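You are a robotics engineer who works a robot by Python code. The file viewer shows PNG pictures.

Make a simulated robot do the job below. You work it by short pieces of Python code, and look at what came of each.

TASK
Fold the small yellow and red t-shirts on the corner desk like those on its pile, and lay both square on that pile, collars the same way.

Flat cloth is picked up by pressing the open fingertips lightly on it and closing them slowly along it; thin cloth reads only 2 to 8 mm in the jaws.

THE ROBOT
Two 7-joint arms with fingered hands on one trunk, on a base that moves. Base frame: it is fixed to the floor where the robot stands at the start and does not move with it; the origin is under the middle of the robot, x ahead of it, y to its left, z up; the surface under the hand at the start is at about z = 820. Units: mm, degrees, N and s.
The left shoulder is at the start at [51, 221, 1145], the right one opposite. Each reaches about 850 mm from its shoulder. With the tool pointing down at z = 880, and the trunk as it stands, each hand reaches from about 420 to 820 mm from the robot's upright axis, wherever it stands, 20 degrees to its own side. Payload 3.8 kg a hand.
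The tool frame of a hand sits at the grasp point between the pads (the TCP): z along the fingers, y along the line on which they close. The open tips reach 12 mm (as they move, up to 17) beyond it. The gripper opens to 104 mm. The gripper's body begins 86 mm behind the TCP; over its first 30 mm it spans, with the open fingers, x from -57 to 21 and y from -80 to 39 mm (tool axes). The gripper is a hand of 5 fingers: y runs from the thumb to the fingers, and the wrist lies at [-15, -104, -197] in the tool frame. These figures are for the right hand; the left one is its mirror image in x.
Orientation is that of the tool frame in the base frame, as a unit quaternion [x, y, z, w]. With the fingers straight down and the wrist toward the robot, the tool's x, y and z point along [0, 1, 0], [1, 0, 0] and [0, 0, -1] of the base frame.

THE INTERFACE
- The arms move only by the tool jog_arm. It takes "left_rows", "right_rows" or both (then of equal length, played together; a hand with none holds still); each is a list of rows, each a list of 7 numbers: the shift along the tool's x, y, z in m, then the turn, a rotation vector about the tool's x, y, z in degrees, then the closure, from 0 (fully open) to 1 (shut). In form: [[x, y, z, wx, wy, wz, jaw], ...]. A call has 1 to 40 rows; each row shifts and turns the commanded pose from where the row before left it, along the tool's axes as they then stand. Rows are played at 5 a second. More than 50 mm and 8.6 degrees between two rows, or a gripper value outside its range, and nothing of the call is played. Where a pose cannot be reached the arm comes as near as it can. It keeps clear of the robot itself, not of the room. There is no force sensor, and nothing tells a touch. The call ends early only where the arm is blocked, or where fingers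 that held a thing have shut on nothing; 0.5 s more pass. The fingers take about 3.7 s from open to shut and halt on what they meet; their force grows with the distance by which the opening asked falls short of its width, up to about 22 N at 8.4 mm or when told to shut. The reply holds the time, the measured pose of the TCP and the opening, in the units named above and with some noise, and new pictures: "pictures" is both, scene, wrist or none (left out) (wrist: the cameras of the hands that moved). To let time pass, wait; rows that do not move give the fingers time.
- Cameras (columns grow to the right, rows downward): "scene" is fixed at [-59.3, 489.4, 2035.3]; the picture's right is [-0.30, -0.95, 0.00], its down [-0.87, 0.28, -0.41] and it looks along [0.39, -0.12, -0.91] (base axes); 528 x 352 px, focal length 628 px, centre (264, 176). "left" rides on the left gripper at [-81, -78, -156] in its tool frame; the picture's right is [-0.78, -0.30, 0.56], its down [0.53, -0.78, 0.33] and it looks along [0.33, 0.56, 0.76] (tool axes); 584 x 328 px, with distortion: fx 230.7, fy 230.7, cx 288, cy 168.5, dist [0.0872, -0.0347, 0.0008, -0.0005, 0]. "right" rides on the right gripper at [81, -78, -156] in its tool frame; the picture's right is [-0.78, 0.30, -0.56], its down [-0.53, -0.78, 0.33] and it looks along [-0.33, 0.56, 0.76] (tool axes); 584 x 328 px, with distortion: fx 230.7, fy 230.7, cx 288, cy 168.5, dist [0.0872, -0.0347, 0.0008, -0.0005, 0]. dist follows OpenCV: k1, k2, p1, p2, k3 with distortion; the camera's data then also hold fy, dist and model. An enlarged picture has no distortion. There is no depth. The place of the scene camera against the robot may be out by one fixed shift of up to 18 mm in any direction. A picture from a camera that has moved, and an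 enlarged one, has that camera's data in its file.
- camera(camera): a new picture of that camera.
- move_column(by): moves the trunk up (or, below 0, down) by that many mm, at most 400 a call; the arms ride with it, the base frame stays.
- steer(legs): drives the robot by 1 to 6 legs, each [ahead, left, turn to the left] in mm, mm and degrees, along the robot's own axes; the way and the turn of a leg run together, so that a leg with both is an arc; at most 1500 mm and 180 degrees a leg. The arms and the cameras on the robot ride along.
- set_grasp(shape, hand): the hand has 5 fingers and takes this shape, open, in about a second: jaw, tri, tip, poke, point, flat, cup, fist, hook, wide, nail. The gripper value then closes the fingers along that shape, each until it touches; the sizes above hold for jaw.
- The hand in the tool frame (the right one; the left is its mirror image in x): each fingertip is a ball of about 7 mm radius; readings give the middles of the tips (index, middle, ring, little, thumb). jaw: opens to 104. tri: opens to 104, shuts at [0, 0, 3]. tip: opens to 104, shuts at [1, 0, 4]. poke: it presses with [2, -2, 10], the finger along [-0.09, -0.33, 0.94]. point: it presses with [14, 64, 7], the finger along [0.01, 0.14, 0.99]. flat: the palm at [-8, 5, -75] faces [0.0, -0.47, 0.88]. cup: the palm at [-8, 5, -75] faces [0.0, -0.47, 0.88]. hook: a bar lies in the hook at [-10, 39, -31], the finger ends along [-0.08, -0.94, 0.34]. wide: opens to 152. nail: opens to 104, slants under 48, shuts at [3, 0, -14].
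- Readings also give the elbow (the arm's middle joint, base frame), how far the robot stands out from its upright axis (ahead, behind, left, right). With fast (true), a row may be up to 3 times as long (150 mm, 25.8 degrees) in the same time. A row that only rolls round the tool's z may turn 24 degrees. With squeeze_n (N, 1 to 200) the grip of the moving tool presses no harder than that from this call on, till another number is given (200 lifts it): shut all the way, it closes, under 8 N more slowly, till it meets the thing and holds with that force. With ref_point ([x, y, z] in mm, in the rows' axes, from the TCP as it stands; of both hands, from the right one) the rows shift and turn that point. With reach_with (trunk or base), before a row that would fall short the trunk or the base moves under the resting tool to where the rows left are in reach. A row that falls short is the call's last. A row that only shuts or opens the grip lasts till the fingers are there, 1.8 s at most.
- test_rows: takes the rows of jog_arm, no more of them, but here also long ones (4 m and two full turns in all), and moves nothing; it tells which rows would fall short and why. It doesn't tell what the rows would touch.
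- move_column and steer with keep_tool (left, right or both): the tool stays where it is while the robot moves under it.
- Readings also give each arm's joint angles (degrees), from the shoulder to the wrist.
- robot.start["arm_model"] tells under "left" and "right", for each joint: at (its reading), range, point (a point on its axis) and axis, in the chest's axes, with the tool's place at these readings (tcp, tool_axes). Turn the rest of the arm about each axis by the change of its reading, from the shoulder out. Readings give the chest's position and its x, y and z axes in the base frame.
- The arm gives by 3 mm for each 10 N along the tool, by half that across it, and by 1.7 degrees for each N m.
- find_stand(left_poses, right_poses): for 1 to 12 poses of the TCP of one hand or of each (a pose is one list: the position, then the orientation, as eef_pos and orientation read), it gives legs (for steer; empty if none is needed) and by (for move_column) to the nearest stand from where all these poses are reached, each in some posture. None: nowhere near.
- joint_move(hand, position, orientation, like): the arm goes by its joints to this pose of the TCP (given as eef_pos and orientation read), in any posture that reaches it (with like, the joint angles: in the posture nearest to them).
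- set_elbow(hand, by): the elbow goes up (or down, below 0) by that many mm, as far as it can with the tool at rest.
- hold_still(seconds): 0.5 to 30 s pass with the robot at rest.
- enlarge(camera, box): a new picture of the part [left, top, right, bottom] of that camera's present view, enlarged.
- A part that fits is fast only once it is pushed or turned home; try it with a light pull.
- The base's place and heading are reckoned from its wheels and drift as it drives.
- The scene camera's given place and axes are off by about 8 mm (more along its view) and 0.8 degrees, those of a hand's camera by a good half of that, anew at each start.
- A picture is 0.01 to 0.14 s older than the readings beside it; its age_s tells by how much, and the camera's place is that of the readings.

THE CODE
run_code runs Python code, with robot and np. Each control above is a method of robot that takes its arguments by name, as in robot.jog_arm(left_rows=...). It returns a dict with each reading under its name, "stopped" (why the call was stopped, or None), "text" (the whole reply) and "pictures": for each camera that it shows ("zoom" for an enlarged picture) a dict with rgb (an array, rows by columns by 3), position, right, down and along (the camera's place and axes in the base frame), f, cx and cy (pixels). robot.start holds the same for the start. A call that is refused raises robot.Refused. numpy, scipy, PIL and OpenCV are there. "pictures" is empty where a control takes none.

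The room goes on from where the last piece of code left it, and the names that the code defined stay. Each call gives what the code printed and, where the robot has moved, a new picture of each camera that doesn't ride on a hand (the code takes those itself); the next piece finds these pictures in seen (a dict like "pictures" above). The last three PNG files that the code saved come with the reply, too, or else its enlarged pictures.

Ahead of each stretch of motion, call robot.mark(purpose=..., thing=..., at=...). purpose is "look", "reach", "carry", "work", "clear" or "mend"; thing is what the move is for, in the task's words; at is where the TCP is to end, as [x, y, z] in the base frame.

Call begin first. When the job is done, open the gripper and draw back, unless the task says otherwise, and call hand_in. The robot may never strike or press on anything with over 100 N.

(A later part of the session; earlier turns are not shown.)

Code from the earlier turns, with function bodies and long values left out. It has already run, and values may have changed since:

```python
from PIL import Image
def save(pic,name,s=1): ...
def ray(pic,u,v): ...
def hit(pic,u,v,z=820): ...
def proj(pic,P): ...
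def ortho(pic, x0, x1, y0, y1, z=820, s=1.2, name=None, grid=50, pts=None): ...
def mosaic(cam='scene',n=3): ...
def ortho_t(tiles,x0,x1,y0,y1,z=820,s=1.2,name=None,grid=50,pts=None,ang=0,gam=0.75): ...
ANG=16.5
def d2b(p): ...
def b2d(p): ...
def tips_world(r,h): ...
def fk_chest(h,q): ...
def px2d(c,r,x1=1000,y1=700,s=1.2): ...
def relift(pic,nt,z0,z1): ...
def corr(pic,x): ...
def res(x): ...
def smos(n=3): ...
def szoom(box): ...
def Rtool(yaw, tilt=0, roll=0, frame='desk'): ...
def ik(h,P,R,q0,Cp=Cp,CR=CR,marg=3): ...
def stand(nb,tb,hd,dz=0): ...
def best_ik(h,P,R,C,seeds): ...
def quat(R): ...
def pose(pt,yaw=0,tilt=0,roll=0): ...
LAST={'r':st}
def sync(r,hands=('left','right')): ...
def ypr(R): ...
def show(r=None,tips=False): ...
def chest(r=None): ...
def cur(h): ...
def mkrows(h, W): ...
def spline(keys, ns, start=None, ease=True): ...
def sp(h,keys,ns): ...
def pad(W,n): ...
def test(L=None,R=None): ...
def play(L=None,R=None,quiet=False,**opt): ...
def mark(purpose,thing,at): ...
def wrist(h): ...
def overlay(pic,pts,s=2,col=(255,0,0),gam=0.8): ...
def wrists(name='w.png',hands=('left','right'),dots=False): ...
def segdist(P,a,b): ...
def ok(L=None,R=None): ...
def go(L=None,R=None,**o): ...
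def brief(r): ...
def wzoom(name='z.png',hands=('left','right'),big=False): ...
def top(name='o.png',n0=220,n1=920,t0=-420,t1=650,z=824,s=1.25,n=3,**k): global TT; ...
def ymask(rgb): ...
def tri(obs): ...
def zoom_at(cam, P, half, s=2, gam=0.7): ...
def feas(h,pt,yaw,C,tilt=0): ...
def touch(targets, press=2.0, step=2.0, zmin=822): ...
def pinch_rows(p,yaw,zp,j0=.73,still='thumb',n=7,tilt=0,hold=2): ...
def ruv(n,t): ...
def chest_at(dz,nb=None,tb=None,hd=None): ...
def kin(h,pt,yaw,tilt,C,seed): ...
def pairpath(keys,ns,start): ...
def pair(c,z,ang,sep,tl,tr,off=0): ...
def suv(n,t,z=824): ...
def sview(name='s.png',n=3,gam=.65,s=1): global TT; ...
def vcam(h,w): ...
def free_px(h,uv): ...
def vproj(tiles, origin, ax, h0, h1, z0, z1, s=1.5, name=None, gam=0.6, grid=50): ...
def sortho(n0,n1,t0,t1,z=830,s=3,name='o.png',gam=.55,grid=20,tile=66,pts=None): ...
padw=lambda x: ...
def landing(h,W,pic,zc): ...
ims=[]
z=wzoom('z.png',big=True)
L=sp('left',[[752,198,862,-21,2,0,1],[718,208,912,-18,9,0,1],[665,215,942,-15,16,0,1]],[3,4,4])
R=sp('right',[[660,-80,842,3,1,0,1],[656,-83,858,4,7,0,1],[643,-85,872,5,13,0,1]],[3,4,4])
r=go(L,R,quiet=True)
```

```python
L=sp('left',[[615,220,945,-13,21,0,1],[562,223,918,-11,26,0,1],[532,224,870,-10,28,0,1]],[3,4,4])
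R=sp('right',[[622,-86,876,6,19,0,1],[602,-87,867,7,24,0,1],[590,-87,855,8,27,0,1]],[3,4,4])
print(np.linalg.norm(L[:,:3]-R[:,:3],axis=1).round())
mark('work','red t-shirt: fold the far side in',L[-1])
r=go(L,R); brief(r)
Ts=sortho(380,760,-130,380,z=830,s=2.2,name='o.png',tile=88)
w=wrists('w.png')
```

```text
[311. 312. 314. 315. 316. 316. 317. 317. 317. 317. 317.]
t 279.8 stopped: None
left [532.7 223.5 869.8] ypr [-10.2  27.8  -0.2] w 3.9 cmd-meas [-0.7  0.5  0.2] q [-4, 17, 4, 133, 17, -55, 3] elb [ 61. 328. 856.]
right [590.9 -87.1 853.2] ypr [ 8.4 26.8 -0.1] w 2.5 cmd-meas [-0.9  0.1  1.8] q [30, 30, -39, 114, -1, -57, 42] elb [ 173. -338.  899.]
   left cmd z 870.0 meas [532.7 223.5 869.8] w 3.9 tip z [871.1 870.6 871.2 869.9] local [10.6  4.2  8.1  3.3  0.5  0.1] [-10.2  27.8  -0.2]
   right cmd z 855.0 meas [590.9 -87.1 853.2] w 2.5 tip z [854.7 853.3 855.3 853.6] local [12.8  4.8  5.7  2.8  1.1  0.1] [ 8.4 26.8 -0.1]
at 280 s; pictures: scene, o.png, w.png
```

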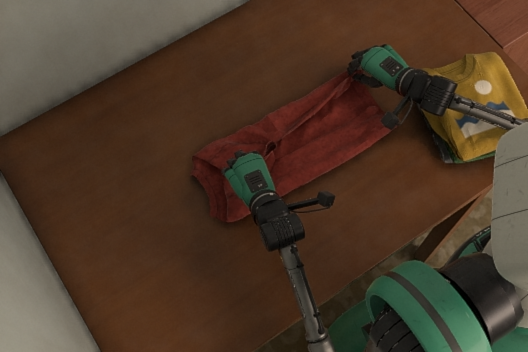

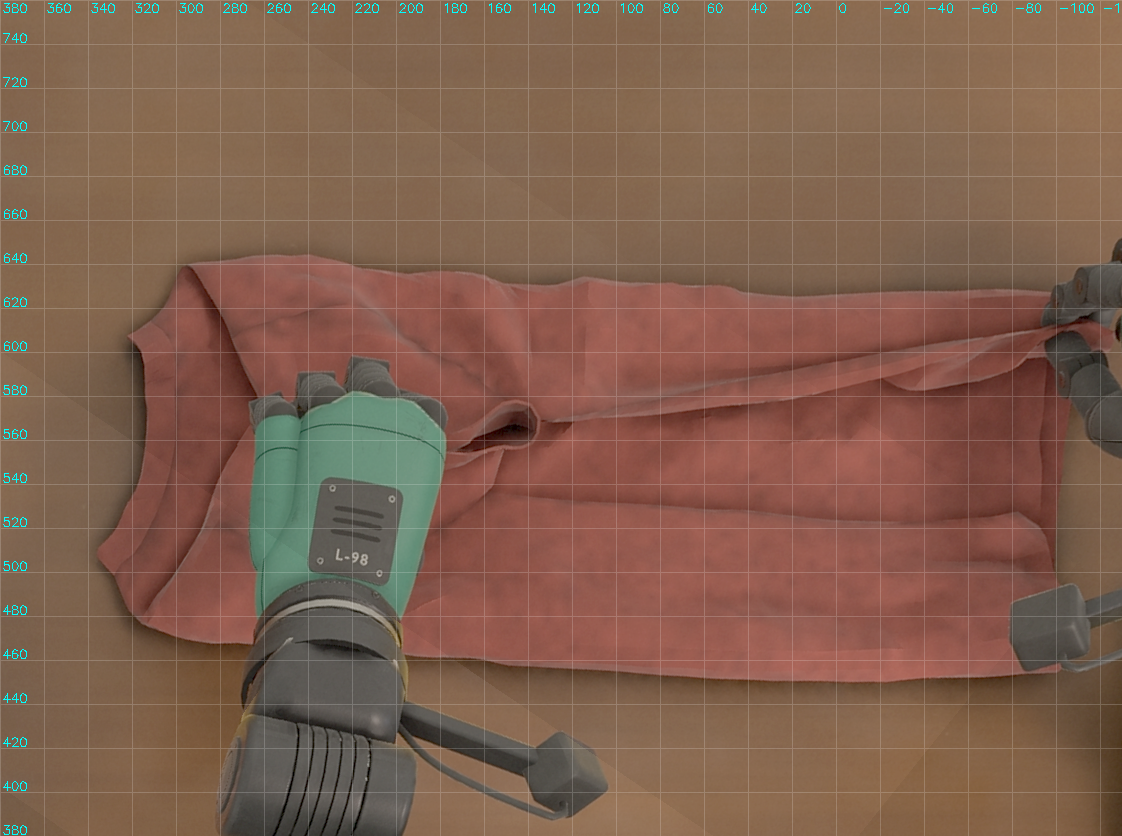

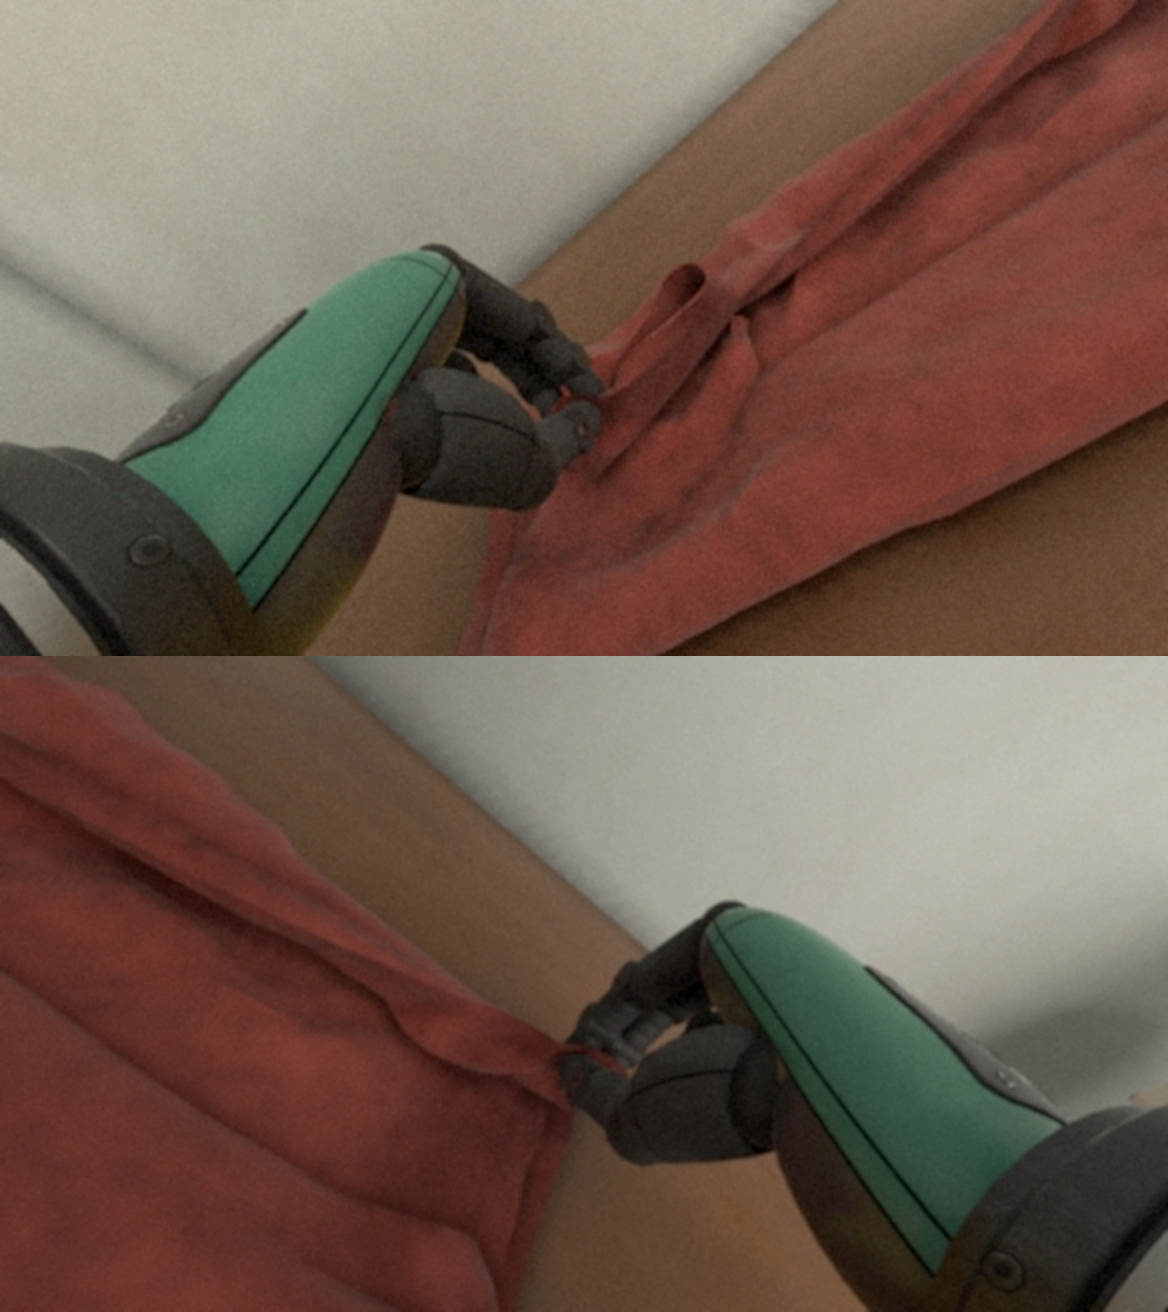

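```python
L=sp('left',[[526,224,861,-10,28,0,1],[517,224,858,-10,28,0,.9],[505,224,857,-10,27,0,.8],[490,223,862,-11,24,0,.76],[490,215,895,-17,15,0,.72],[530,180,950,-32,6,0,.7]],[2,2,2,2,3,4])
R=sp('right',[[587,-86,848,8,27,0,1],[577,-86,845,8,27,0,.9],[563,-85,844,8,26,0,.8],[543,-84,846,9,24,0,.76],[518,-84,880,18,17,0,.72],[495,-84,945,42,10,0,.7]],[2,2,2,2,3,4])
mark('clear','red t-shirt: let go of the far flap',L[-1])
r=go(L,R); brief(r)
Ts=sortho(380,760,-200,380,z=830,s=2.0,name='o.png',tile=88)
w=wrists('w.png')
```

```text
t 283.6 stopped: None
left [531.5 179.6 949.4] ypr [-32.4   5.6  -0. ] w 31.4 cmd-meas [-1.5  0.4  0.6] q [32, 26, -5, 123, 43, -96, -1] elb [225. 361. 905.]
right [495.7 -83.6 942.9] ypr [42.   9.8 -0.2] w 31.9 cmd-meas [-0.7 -0.4  2.1] q [45, 43, -32, 125, 57, -74, 9] elb [ 204. -399.  968.]
   left cmd z 950.0 meas [531.5 179.6 949.4] w 31.4 tip z [947.8 947.3 952.3 943.9] local [ 21.6   3.7  22.3   4.3 -23.3   3.3] [-32.4   5.6  -0. ]
   right cmd z 945.0 meas [495.7 -83.6 942.9] w 31.9 tip z [943.4 942.6 946.7 937. ] local [ 22.3   3.3  22.8   4.3 -24.6   1.7] [42.   9.8 -0.2]
at 284 s; pictures: scene, o.png, w.png
```

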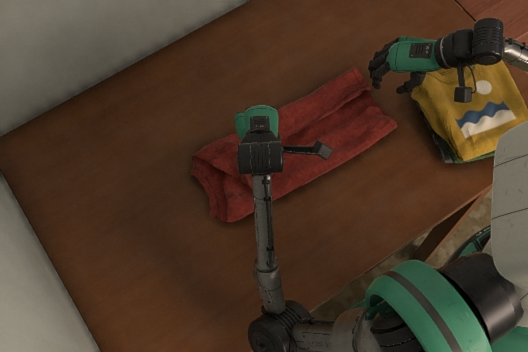

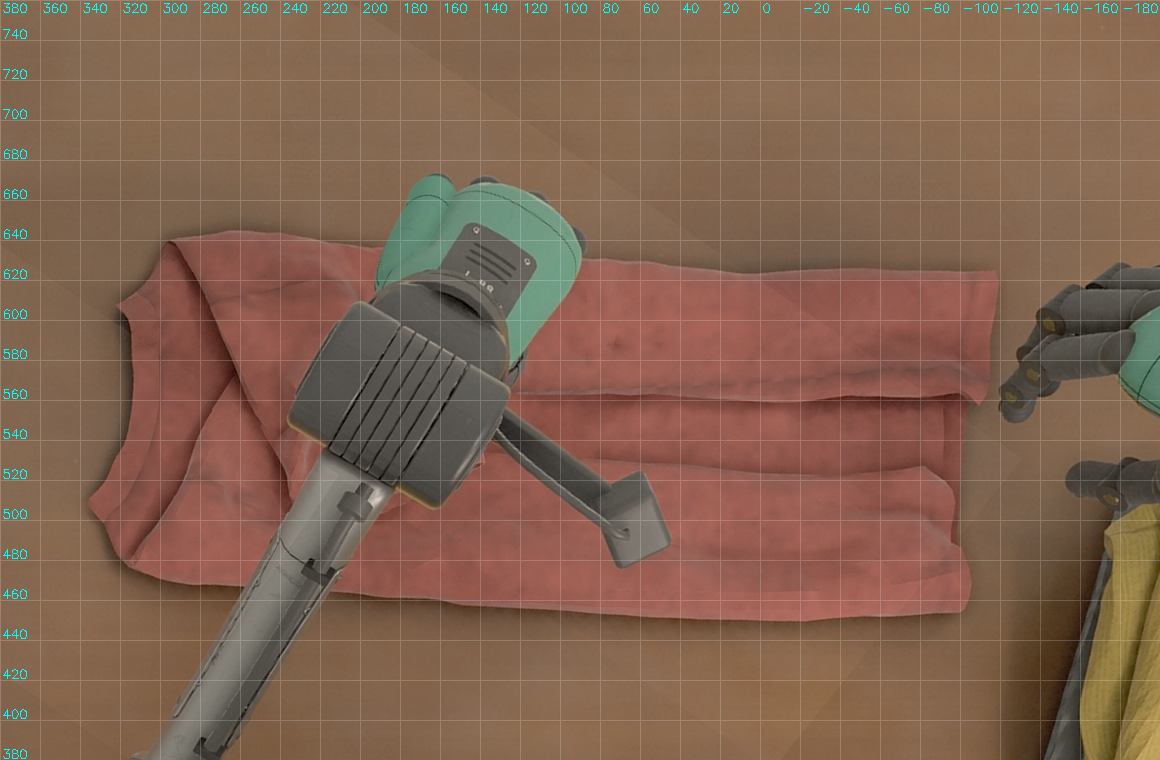

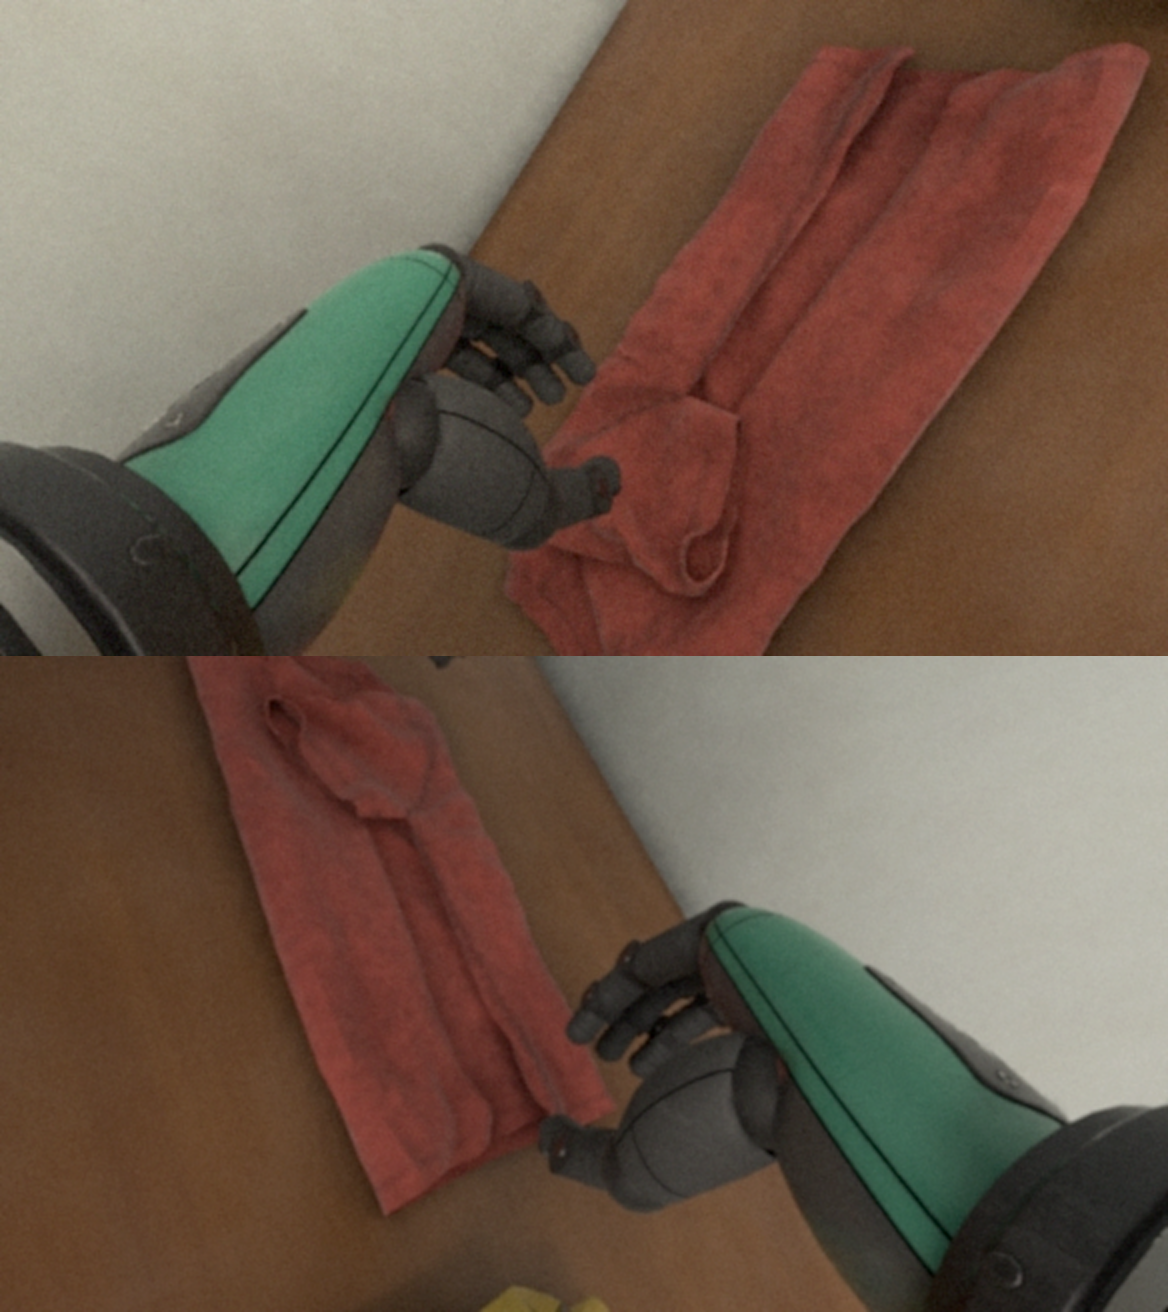

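```python
for st in ((21,21,-3),(25,60,-3)):
  for dz in (-10,20):
    C=chest_at(dz,*st); out=[]
    for h,pt,yaw,tl in (('left',[598,-88,831],-82,-3),('right',[480,-84,830],96,6),('left',[603,112,978],-90,8),('right',[485,112,978],88,-2),('left',[610,315,858],-97,20),('right',[492,315,858],80,-10)):
        e,q=feas(h,pt,yaw,C,tl); out.append('%s %.0f q2=%d q4=%d q6=%d'%(h[0],e,q[1],q[3],q[5]))
    print(st,dz,out)
print(LAST['r']['chest position'],LAST['r']['stands out'])
Ts=sortho(260,560,-420,-100,z=878,s=3,name='o.png',tile=66)
```

```text
(21, 21, -3) -10 ['l 0 q2=-7 q4=57 q6=-82', 'r 0 q2=15 q4=96 q6=-102', 'l 0 q2=13 q4=74 q6=-107', 'r 0 q2=-8 q4=88 q6=-104', 'l 0 q2=26 q4=22 q6=-111', 'r 30 q2=-19 q4=51 q6=-54']
(21, 21, -3) 20 ['l 0 q2=-8 q4=51 q6=-78', 'r 0 q2=15 q4=91 q6=-99', 'l 0 q2=11 q4=71 q6=-105', 'r 0 q2=-7 q4=87 q6=-101', 'l 7 q2=28 q4=11 q6=-103', 'r 34 q2=-19 q4=49 q6=-52']
(25, 60, -3) -10 ['l 0 q2=-10 q4=51 q6=-78', 'r 0 q2=21 q4=96 q6=-102', 'l 0 q2=7 q4=75 q6=-106', 'r 0 q2=-4 q4=94 q6=-108', 'l 0 q2=23 q4=40 q6=-111', 'r 4 q2=-19 q4=49 q6=-59']
(25, 60, -3) 20 ['l 0 q2=-13 q4=43 q6=-74', 'r 0 q2=19 q4=92 q6=-100', 'l 0 q2=7 q4=72 q6=-104', 'r 0 q2=-2 q4=93 q6=-104', 'l 0 q2=20 q4=27 q6=-109', 'r 9 q2=-19 q4=47 q6=-57']
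[29.3, 30.8, 1140.5] [560.0, 350.0, 420.0, 490.0]
at 284 s; pictures: o.png
```

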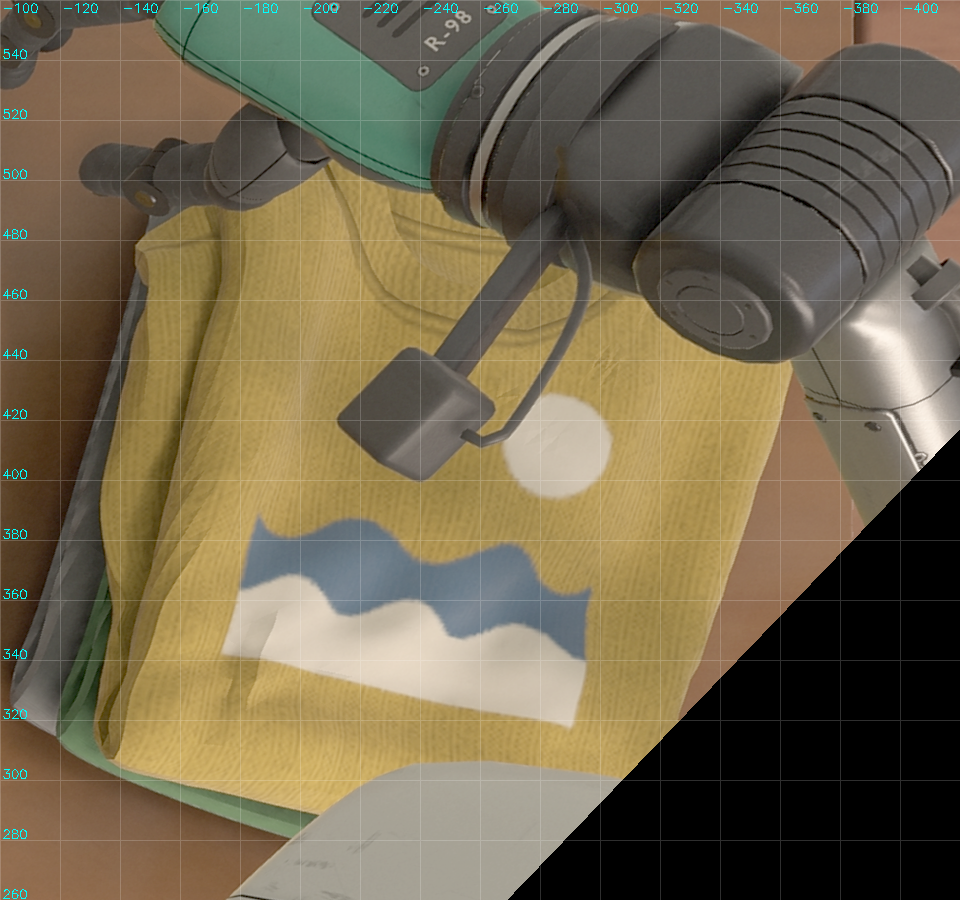

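```python
mark('reach','red t-shirt: hem corners',[599,-92,860])
r=robot.steer(legs=[[2,44,0]]); sync(r); show(r); print(r['robot x, y, heading'],r['stands out'])
L=sp('left',[[570,90,940,-56,2,0,.67],[594,-45,900,-76,-2,0,.65],[599,-92,862,-82,-3,0,.64]],[5,5,3])
R=sp('right',[[488,-62,935,68,8,0,.68],[480,-79,895,90,6,0,.66],[478,-82,862,96,6,0,.66]],[5,5,3])
r=go(L,R); 
z=wzoom('z.png',big=True)
Wl=[599,-92,830.5,-82,-3,0];Wr=[478,-82,830,96,6,0]
ims=[]
for h,W,box,zc in(('left',Wl,(530,660,-150,-20),827),('right',Wr,(420,550,-150,-20),827)):
    P=landing(h,W,z[h],zc); print(h,P.round(1))
    ims.append(ortho_t(z[h],*box,z=zc,s=4.5,ang=ANG,grid=20,gam=.6,pts=P))
Image.fromarray(np.hstack(ims)).save('o.png')
```

```text
t 286.6 stopped: stopped in leg 1: the robot was blocked; the commanded pose is now the measured one
left [535.2 210.7 949.5] ypr [-32.1   5.8  -0.1] w 31.4 cmd-meas [0. 0. 0.] q [32, 27, -4, 123, 43, -96, -1] elb [227. 391. 904.]
right [499.6 -54.1 942.9] ypr [41.8  9.8 -0.2] w 31.9 cmd-meas [0. 0. 0.] q [44, 44, -32, 125, 57, -74, 9] elb [ 208. -370.  968.]
[8.0, 55.6, 13.4] [560.0, 350.0, 420.0, 490.0]
t 289.7 stopped: None
left [599.  -92.4 862. ] ypr [-81.9  -3.1   0.1] w 37.5 cmd-meas [-0.   0.4  0. ] q [71, -3, -49, 55, 62, -75, -38] elb [ 355.  216. 1016.]
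right [477.3 -83.1 862.4] ypr [95.9  6.3  0.1] w 35.8 cmd-meas [ 0.7  1.1 -0.4] q [47, 40, -36, 99, 92, -86, -59] elb [ 223. -355.  964.]
left [[ 596.7 -117.6  826.2]
 [ 613.7 -116.7  825.2]
 [ 630.8 -113.1  829.7]
 [ 645.  -114.3  840.9]
 [ 595.6  -66.2  828.9]]
right [[ 469.4  -57.6  828.8]
 [ 486.3  -55.8  828.6]
 [ 503.8  -54.4  832.2]
 [ 517.3  -51.6  844.4]
 [ 480.3 -106.2  824.5]]
at 290 s; pictures: scene, z.png, o.png
```

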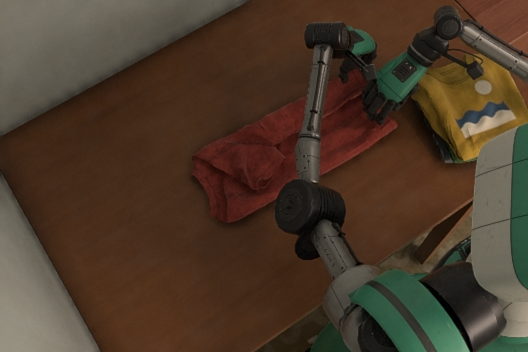

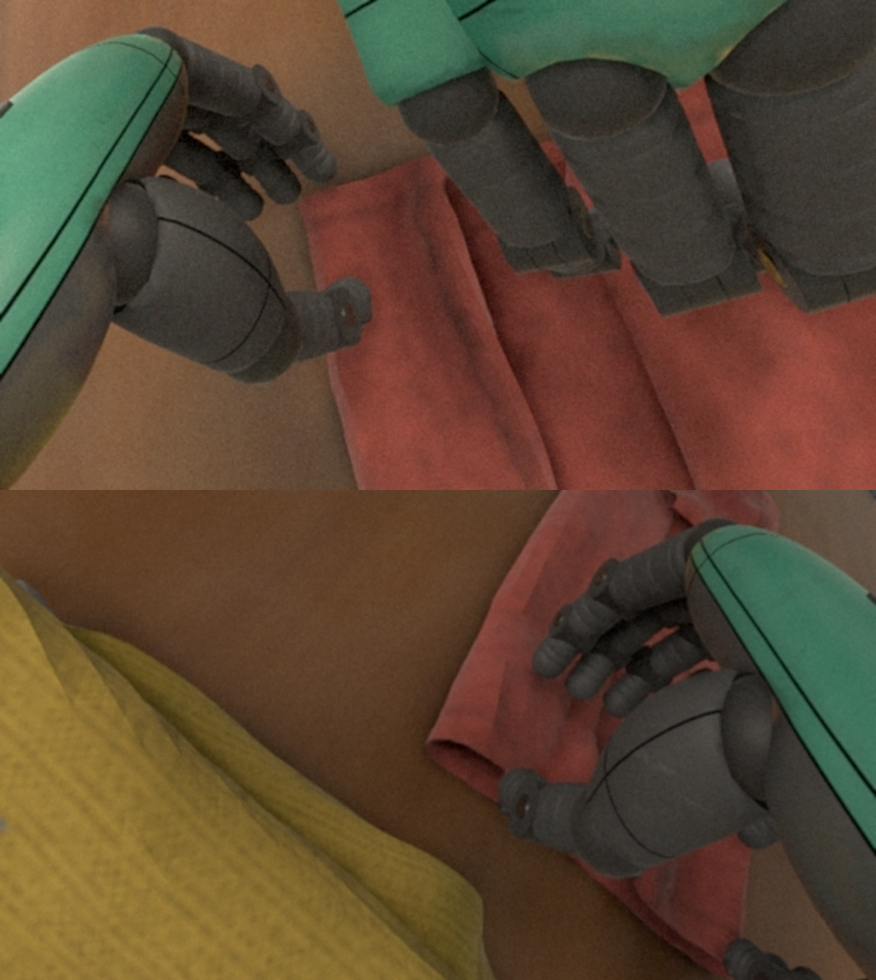

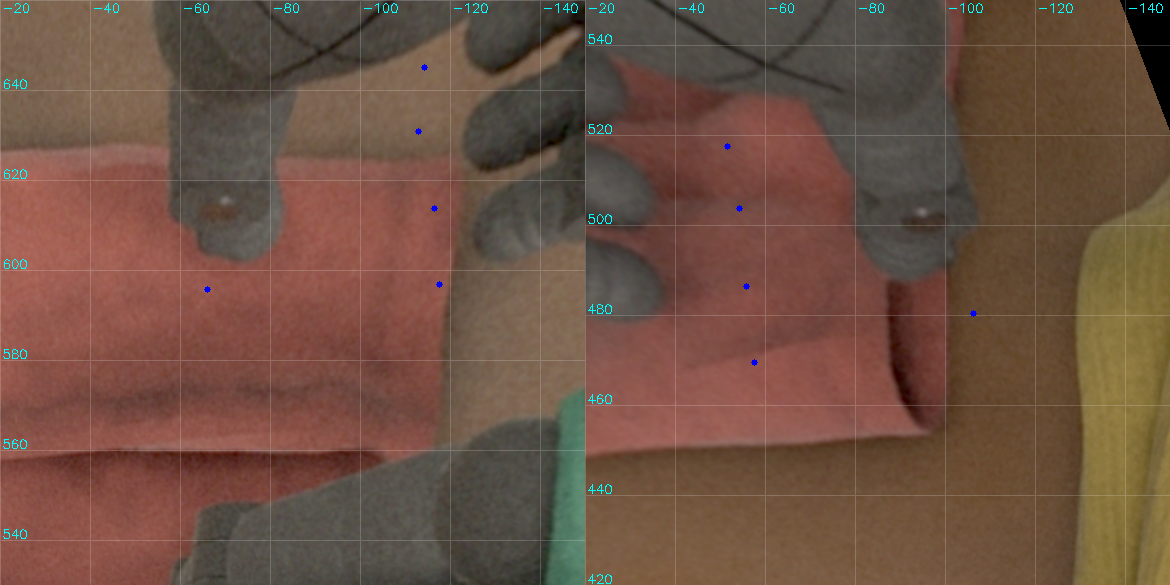

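```python
z1=szoom([200,200,428,352]); z2=szoom([330,150,528,282])
a=overlay(z1,None,s=1.6,gam=.55); b=overlay(z2,None,s=1.6,gam=.55)
Image.fromarray(np.vstack([a,b[:,:a.shape[1]]])).save('z.png')
p=robot.camera(camera='scene')['pictures']['scene']
s0=robot.start['pictures']['scene']['rgb']
Image.fromarray(np.vstack([np.array(Image.fromarray(x).resize((1056,704),Image.LANCZOS)) for x in (s0,p['rgb'])])).save('s.png')
w=wrists('w.png')
print(LAST['r']['text'])
```

```text
time: 289.7
left_eef_pos: [600.6, 81.5, 862.0]
left_orientation: [0.977, 0.213, -0.005, -0.027]
left_width: 37.5
left_shape: jaw
left_fingertips: [[-5.8, 25.2, 3.0], [11.1, 26.7, 3.9], [28.6, 25.3, -0.5], [42.4, 27.9, -11.9], [0.2, -25.9, 3.0]]
left_joint angles: [71.0, -3.1, -49.2, 54.7, 62.3, -75.2, -37.7]
left_elbow: [278.9, 308.2, 1016.2]
right_eef_pos: [481.2, 55.9, 862.4]
right_orientation: [-0.194, 0.979, 0.054, -0.012]
right_width: 35.8
right_shape: jaw
right_fingertips: [[6.0, 24.9, 3.8], [-11.0, 24.9, 4.0], [-28.5, 24.9, 0.4], [-42.3, 27.5, -11.6], [0.2, -24.8, 2.9]]
right_joint angles: [47.1, 39.7, -35.8, 99.3, 91.9, -86.2, -58.9]
right_elbow: [315.0, -276.9, 964.0]
left joints allow a turn about the tool's z of: [20.0, -90.0]
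right joints allow a turn about the tool's z of: [130.0, -80.0]
trunk travel left (down, up): [-214.0, 243.0]
robot x, y, heading: [8.0, 55.6, 13.4]
stands out: [650.0, 350.0, 340.0, 470.0]
chest position: [24.4, 59.2, 1140.5]
chest axes: [[0.9609, 0.2299, -0.1546], [-0.2327, 0.9726, 0.0], [0.1504, 0.0359, 0.988]]
at 290 s; pictures: z.png, s.png, w.png
```

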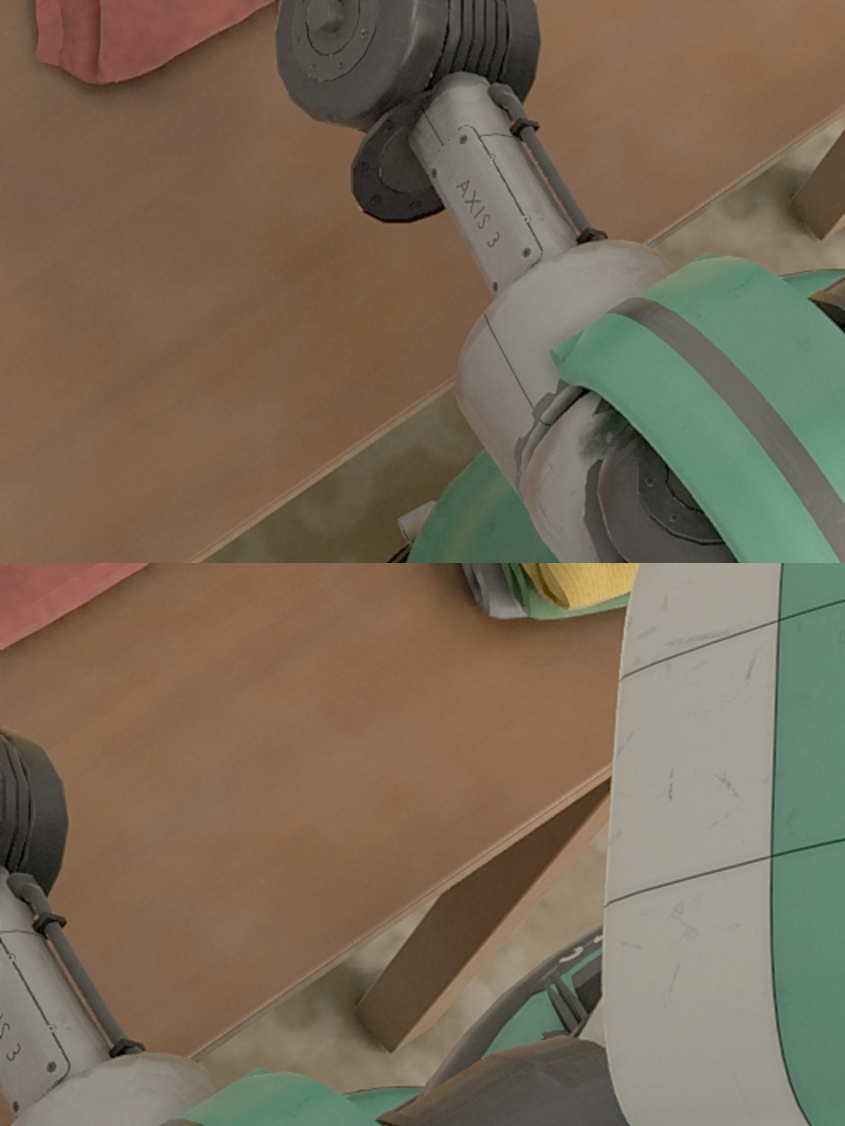

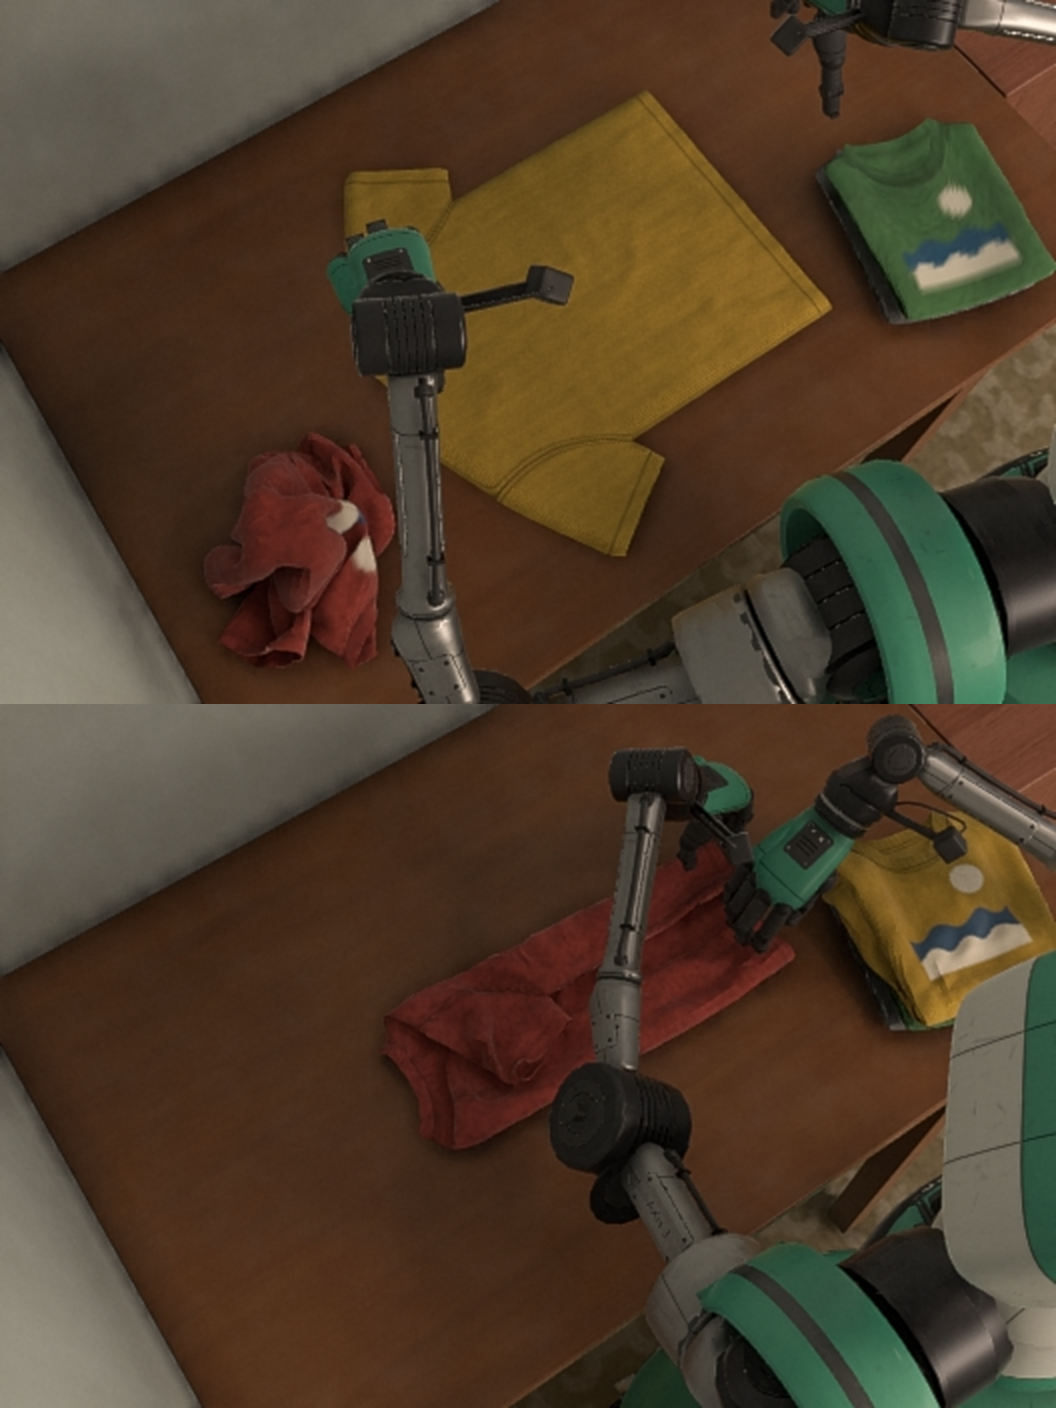

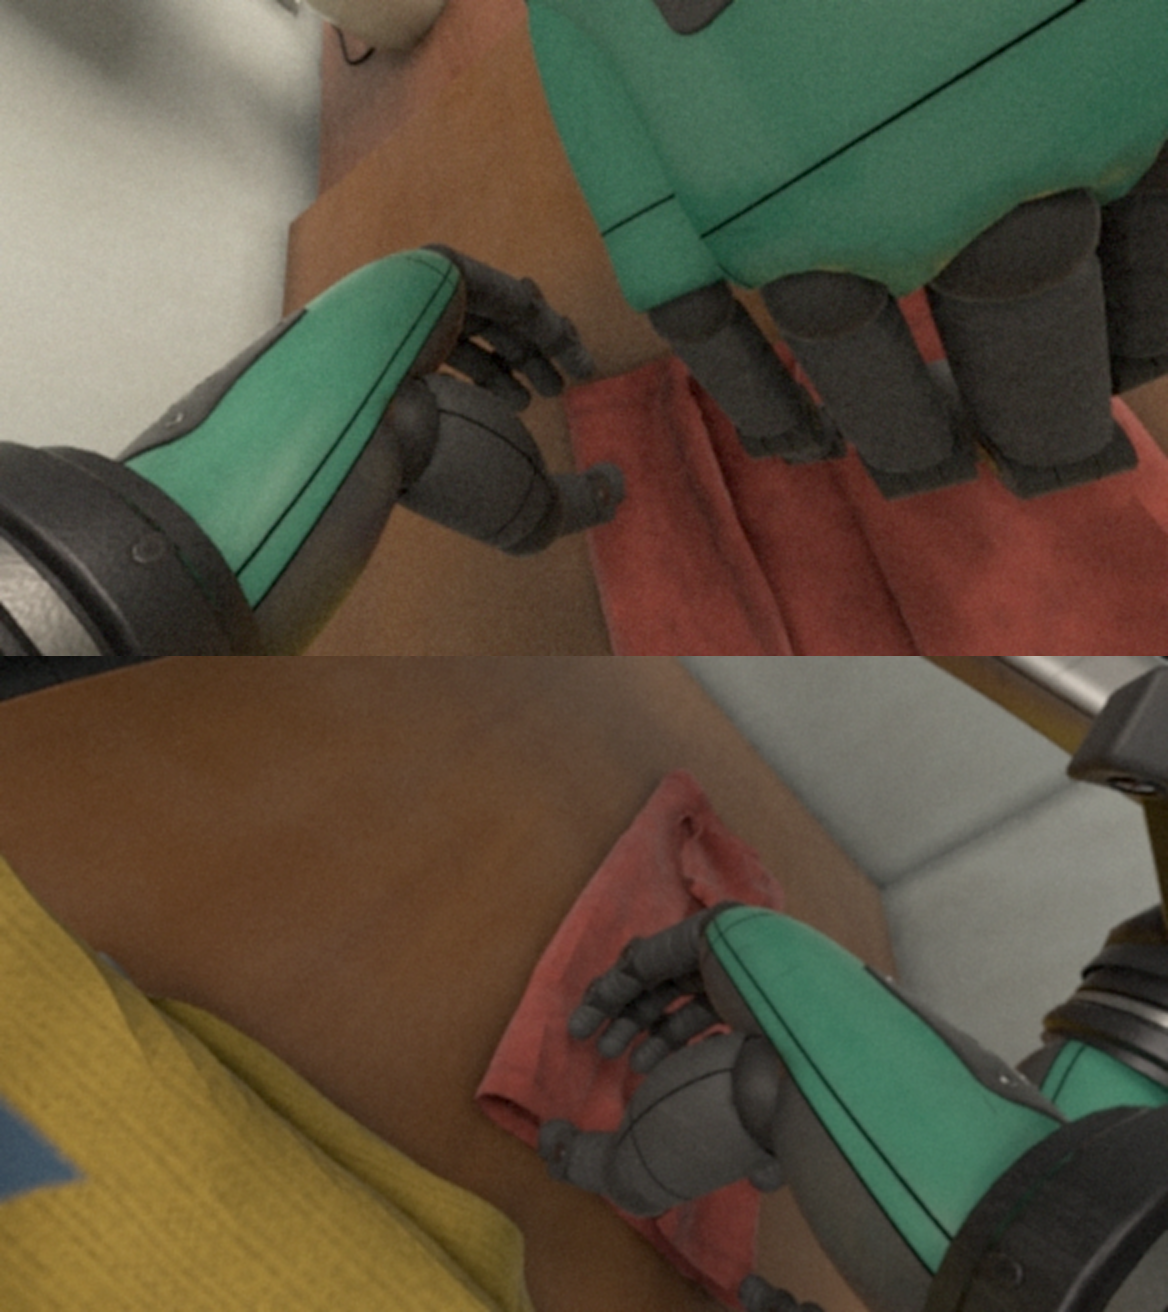

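```python
L=sp('left',[[599.5,-94.5,842,-82,-3,0,.61],[599.5,-94.5,831,-82,-3,0,.61]],[2,3])
R=sp('right',[[477,-82.5,842,96,6,0,.66],[477,-82.5,830,96,6,0,.66]],[2,3])
mark('reach','red t-shirt: pinch the hem corners',L[-1])
r=go(L,R,quiet=True); brief(r)
L=pinch_rows([599.5,-94.5],-82,831,j0=.61,still='thumb',n=9,tilt=-3)
R=pinch_rows([477,-82.5],96,830,j0=.66,still='fingers',n=9,tilt=6)
r=go(L,R,quiet=True); brief(r)
z=wzoom('z.png',big=True)
```

```text
left cmd z 831.0 meas [599.3 -94.9 832.9] w 40.6 tip z [827.8 828.  831.2 831.1] local [ 26.4   3.6  27.    3.5 -28.4   3.3] [-81.8  -3.1   0.2]
   right cmd z 830.0 meas [476.7 -83.6 832.3] w 36.4 tip z [831.2 831.  834.6 826.7] local [ 24.9   3.8  24.9   4.  -24.8   2.9] [95.9  6.2 -0.1]
   left cmd z 831.0 meas [595.4 -71.5 833. ] w 5.9 tip z [827.4 828.3 833.3 832.8] local [14.4  4.8 11.6  4.1 -1.4  0.3] [-81.8  -3.1  -0. ]
   right cmd z 830.0 meas [475.4 -68.2 831.5] w 5.3 tip z [829.  828.8 831.3 833. ] local [10.5  3.7  7.7  3.6  0.4 -1.5] [95.9  6.4  0. ]
at 294 s; pictures: scene, z.png
```

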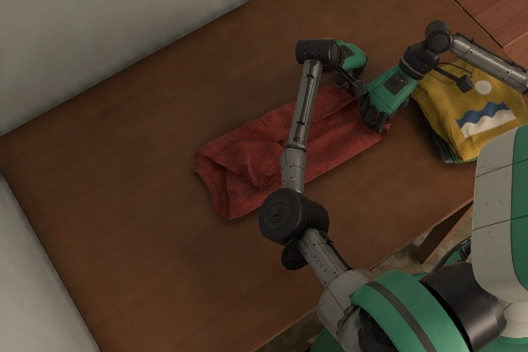

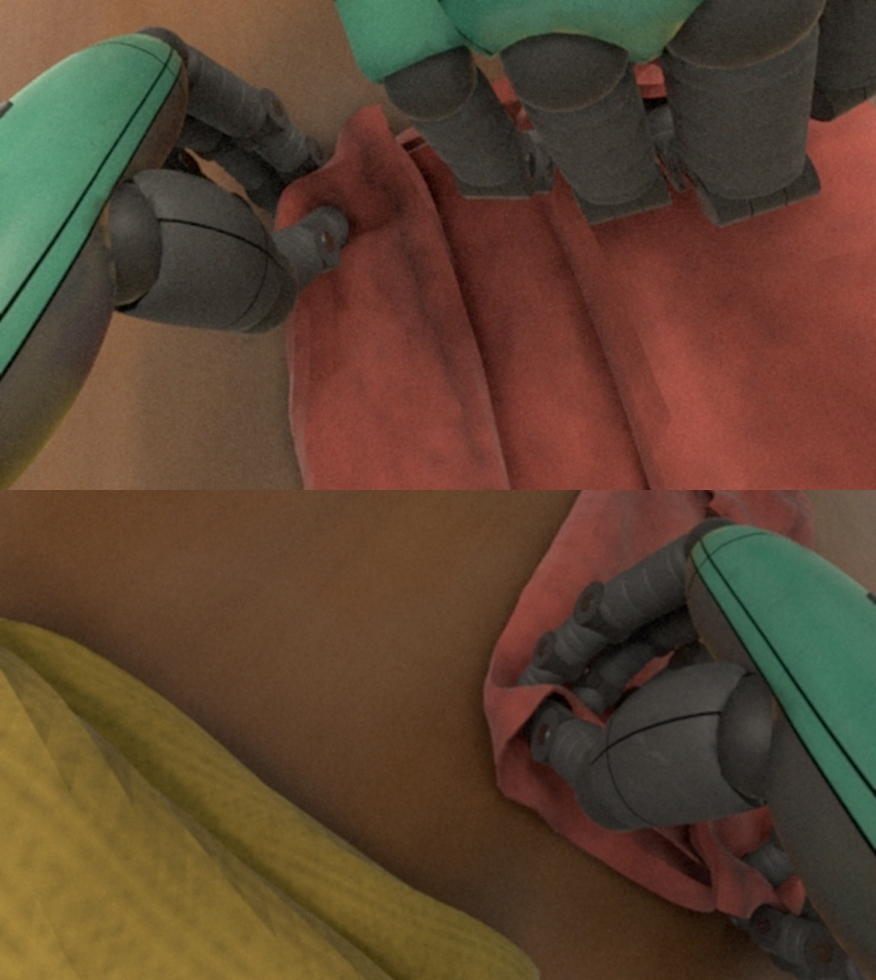

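```python
z=wzoom('z.png')
a=zoom_at('scene',[470,-75,835],30,s=1.6,gam=.55)[1]; b=zoom_at('right',[585,-90,830],45,s=1.45,gam=.55)[1]
W=min(a.shape[1],b.shape[1]); Image.fromarray(np.vstack([a[:,:W],b[:,:W]])).save('z2.png')
Ts=sortho(380,700,-200,380,z=830,s=2.0,name='o.png',tile=88)
```

```text
at 294 s; pictures: z.png, z2.png, o.png
```

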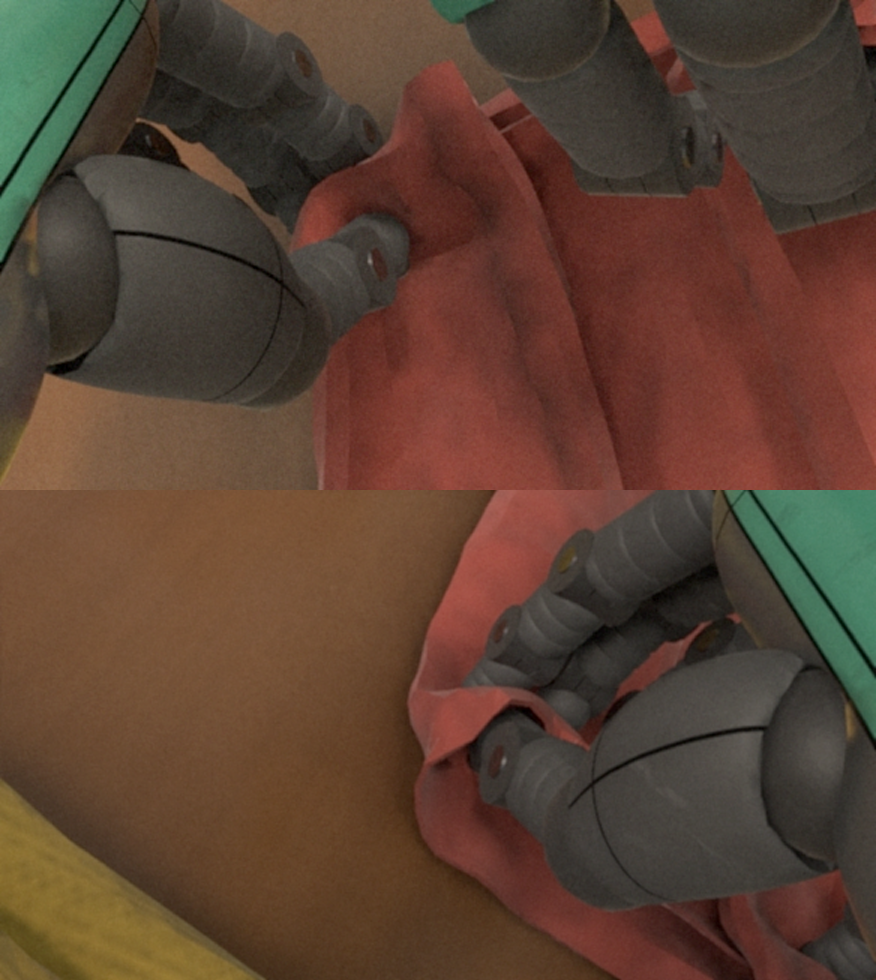

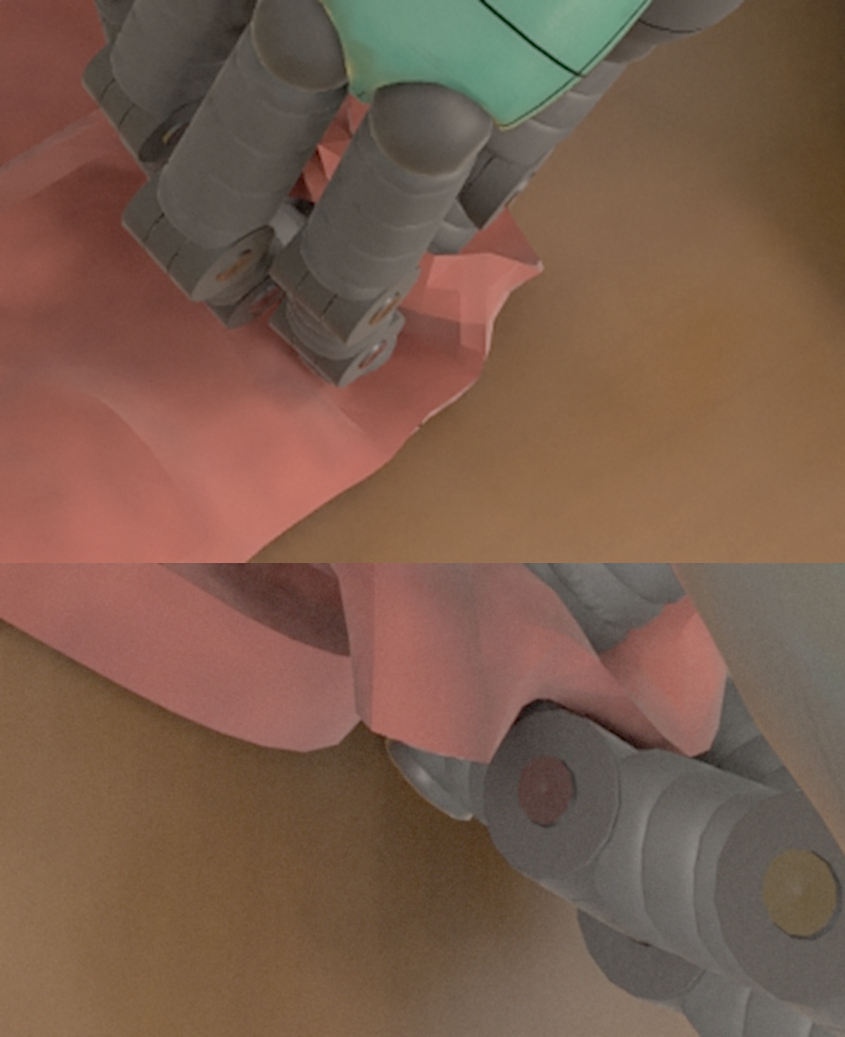

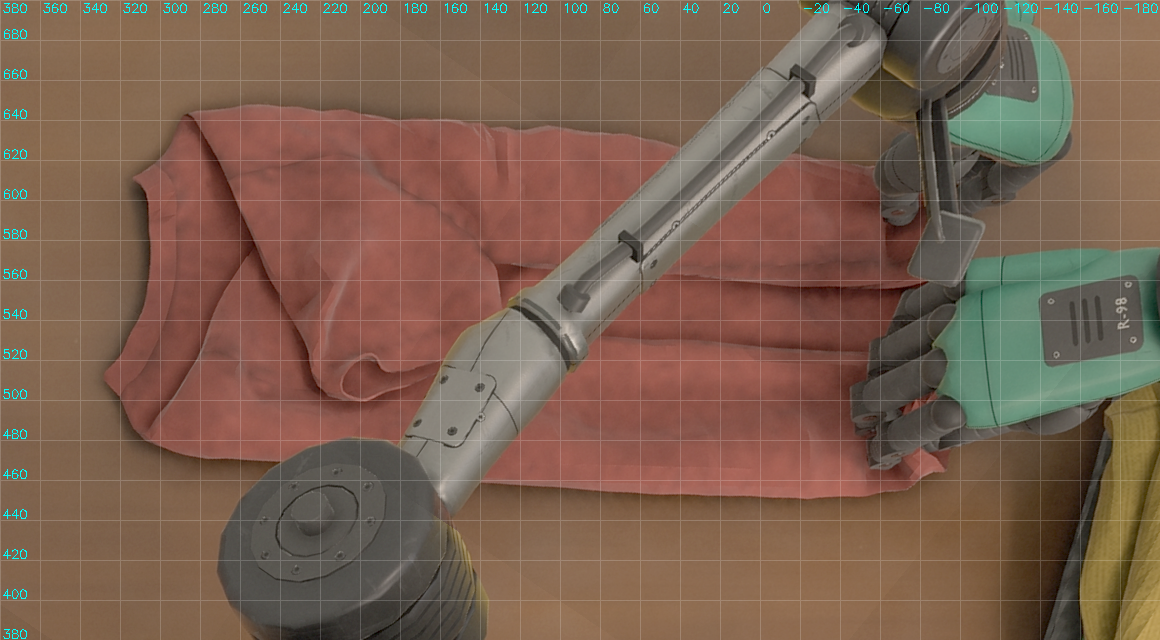

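```python
KL=[[596,-62,868,-83,-1,0,1],[599,-10,928,-85,3,0,1],[605,105,975,-88,9,0,1],[613,205,940,-92,15,0,1],[617,248,890,-94,18,0,1],[617,256,866,-95,20,0,1]]
KR=[[474,-59,866,95,5,0,1],[477,-7,926,93,2,0,1],[483,108,973,88,-3,0,1],[491,208,938,83,-7,0,1],[495,251,888,81,-9,0,1],[495,259,864,80,-10,0,1]]
ns=[3,4,5,5,3,2]
L=sp('left',KL,ns); R=sp('right',KR,ns)
Le=np.vstack([L,spline([[620,305,862,-95,20,0,.7]],[4],start=L[-1])]); Re=np.vstack([R,spline([[497,305,860,78,-10,0,.7]],[4],start=R[-1])])
print(ok(Le,Re))
if ok(L,R):
    mark('work','red t-shirt: fold the hem up to the shoulders',L[-1])
    r=go(L[:9],R[:9]); brief(r)
    w=wrists('w.png')
    Ts=sortho(380,760,-200,380,z=830,s=2.0,name='o.png',tile=88)
```

```text
True
t 297.2 stopped: None
left [601.   31.7 953.5] ypr [-86.1   5.2  -0.2] w 4.2 cmd-meas [ 0.2  0.3 -0.6] q [73, 21, -46, 75, 84, -81, -42] elb [ 358.  337. 1030.]
right [478.8  34.9 950.9] ypr [91.1 -0.   0. ] w 3.4 cmd-meas [0.3 0.1 0. ] q [64, 24, -45, 101, 81, -90, -32] elb [ 300. -284.  992.]
   left cmd z 952.9 meas [601.   31.7 953.5] w 4.2 tip z [949.1 951.2 954.  953.3] local [13.2  5.6  8.3  3.  -0.7  0.2] [-86.1   5.2  -0.2]
   right cmd z 950.9 meas [478.8  34.9 950.9] w 3.4 tip z [946.7 947.3 949.2 951.8] local [12.1  4.2  7.7  3.6 -0.2 -0.9] [91.1 -0.   0. ]
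at 297 s; pictures: scene, w.png, o.png
```

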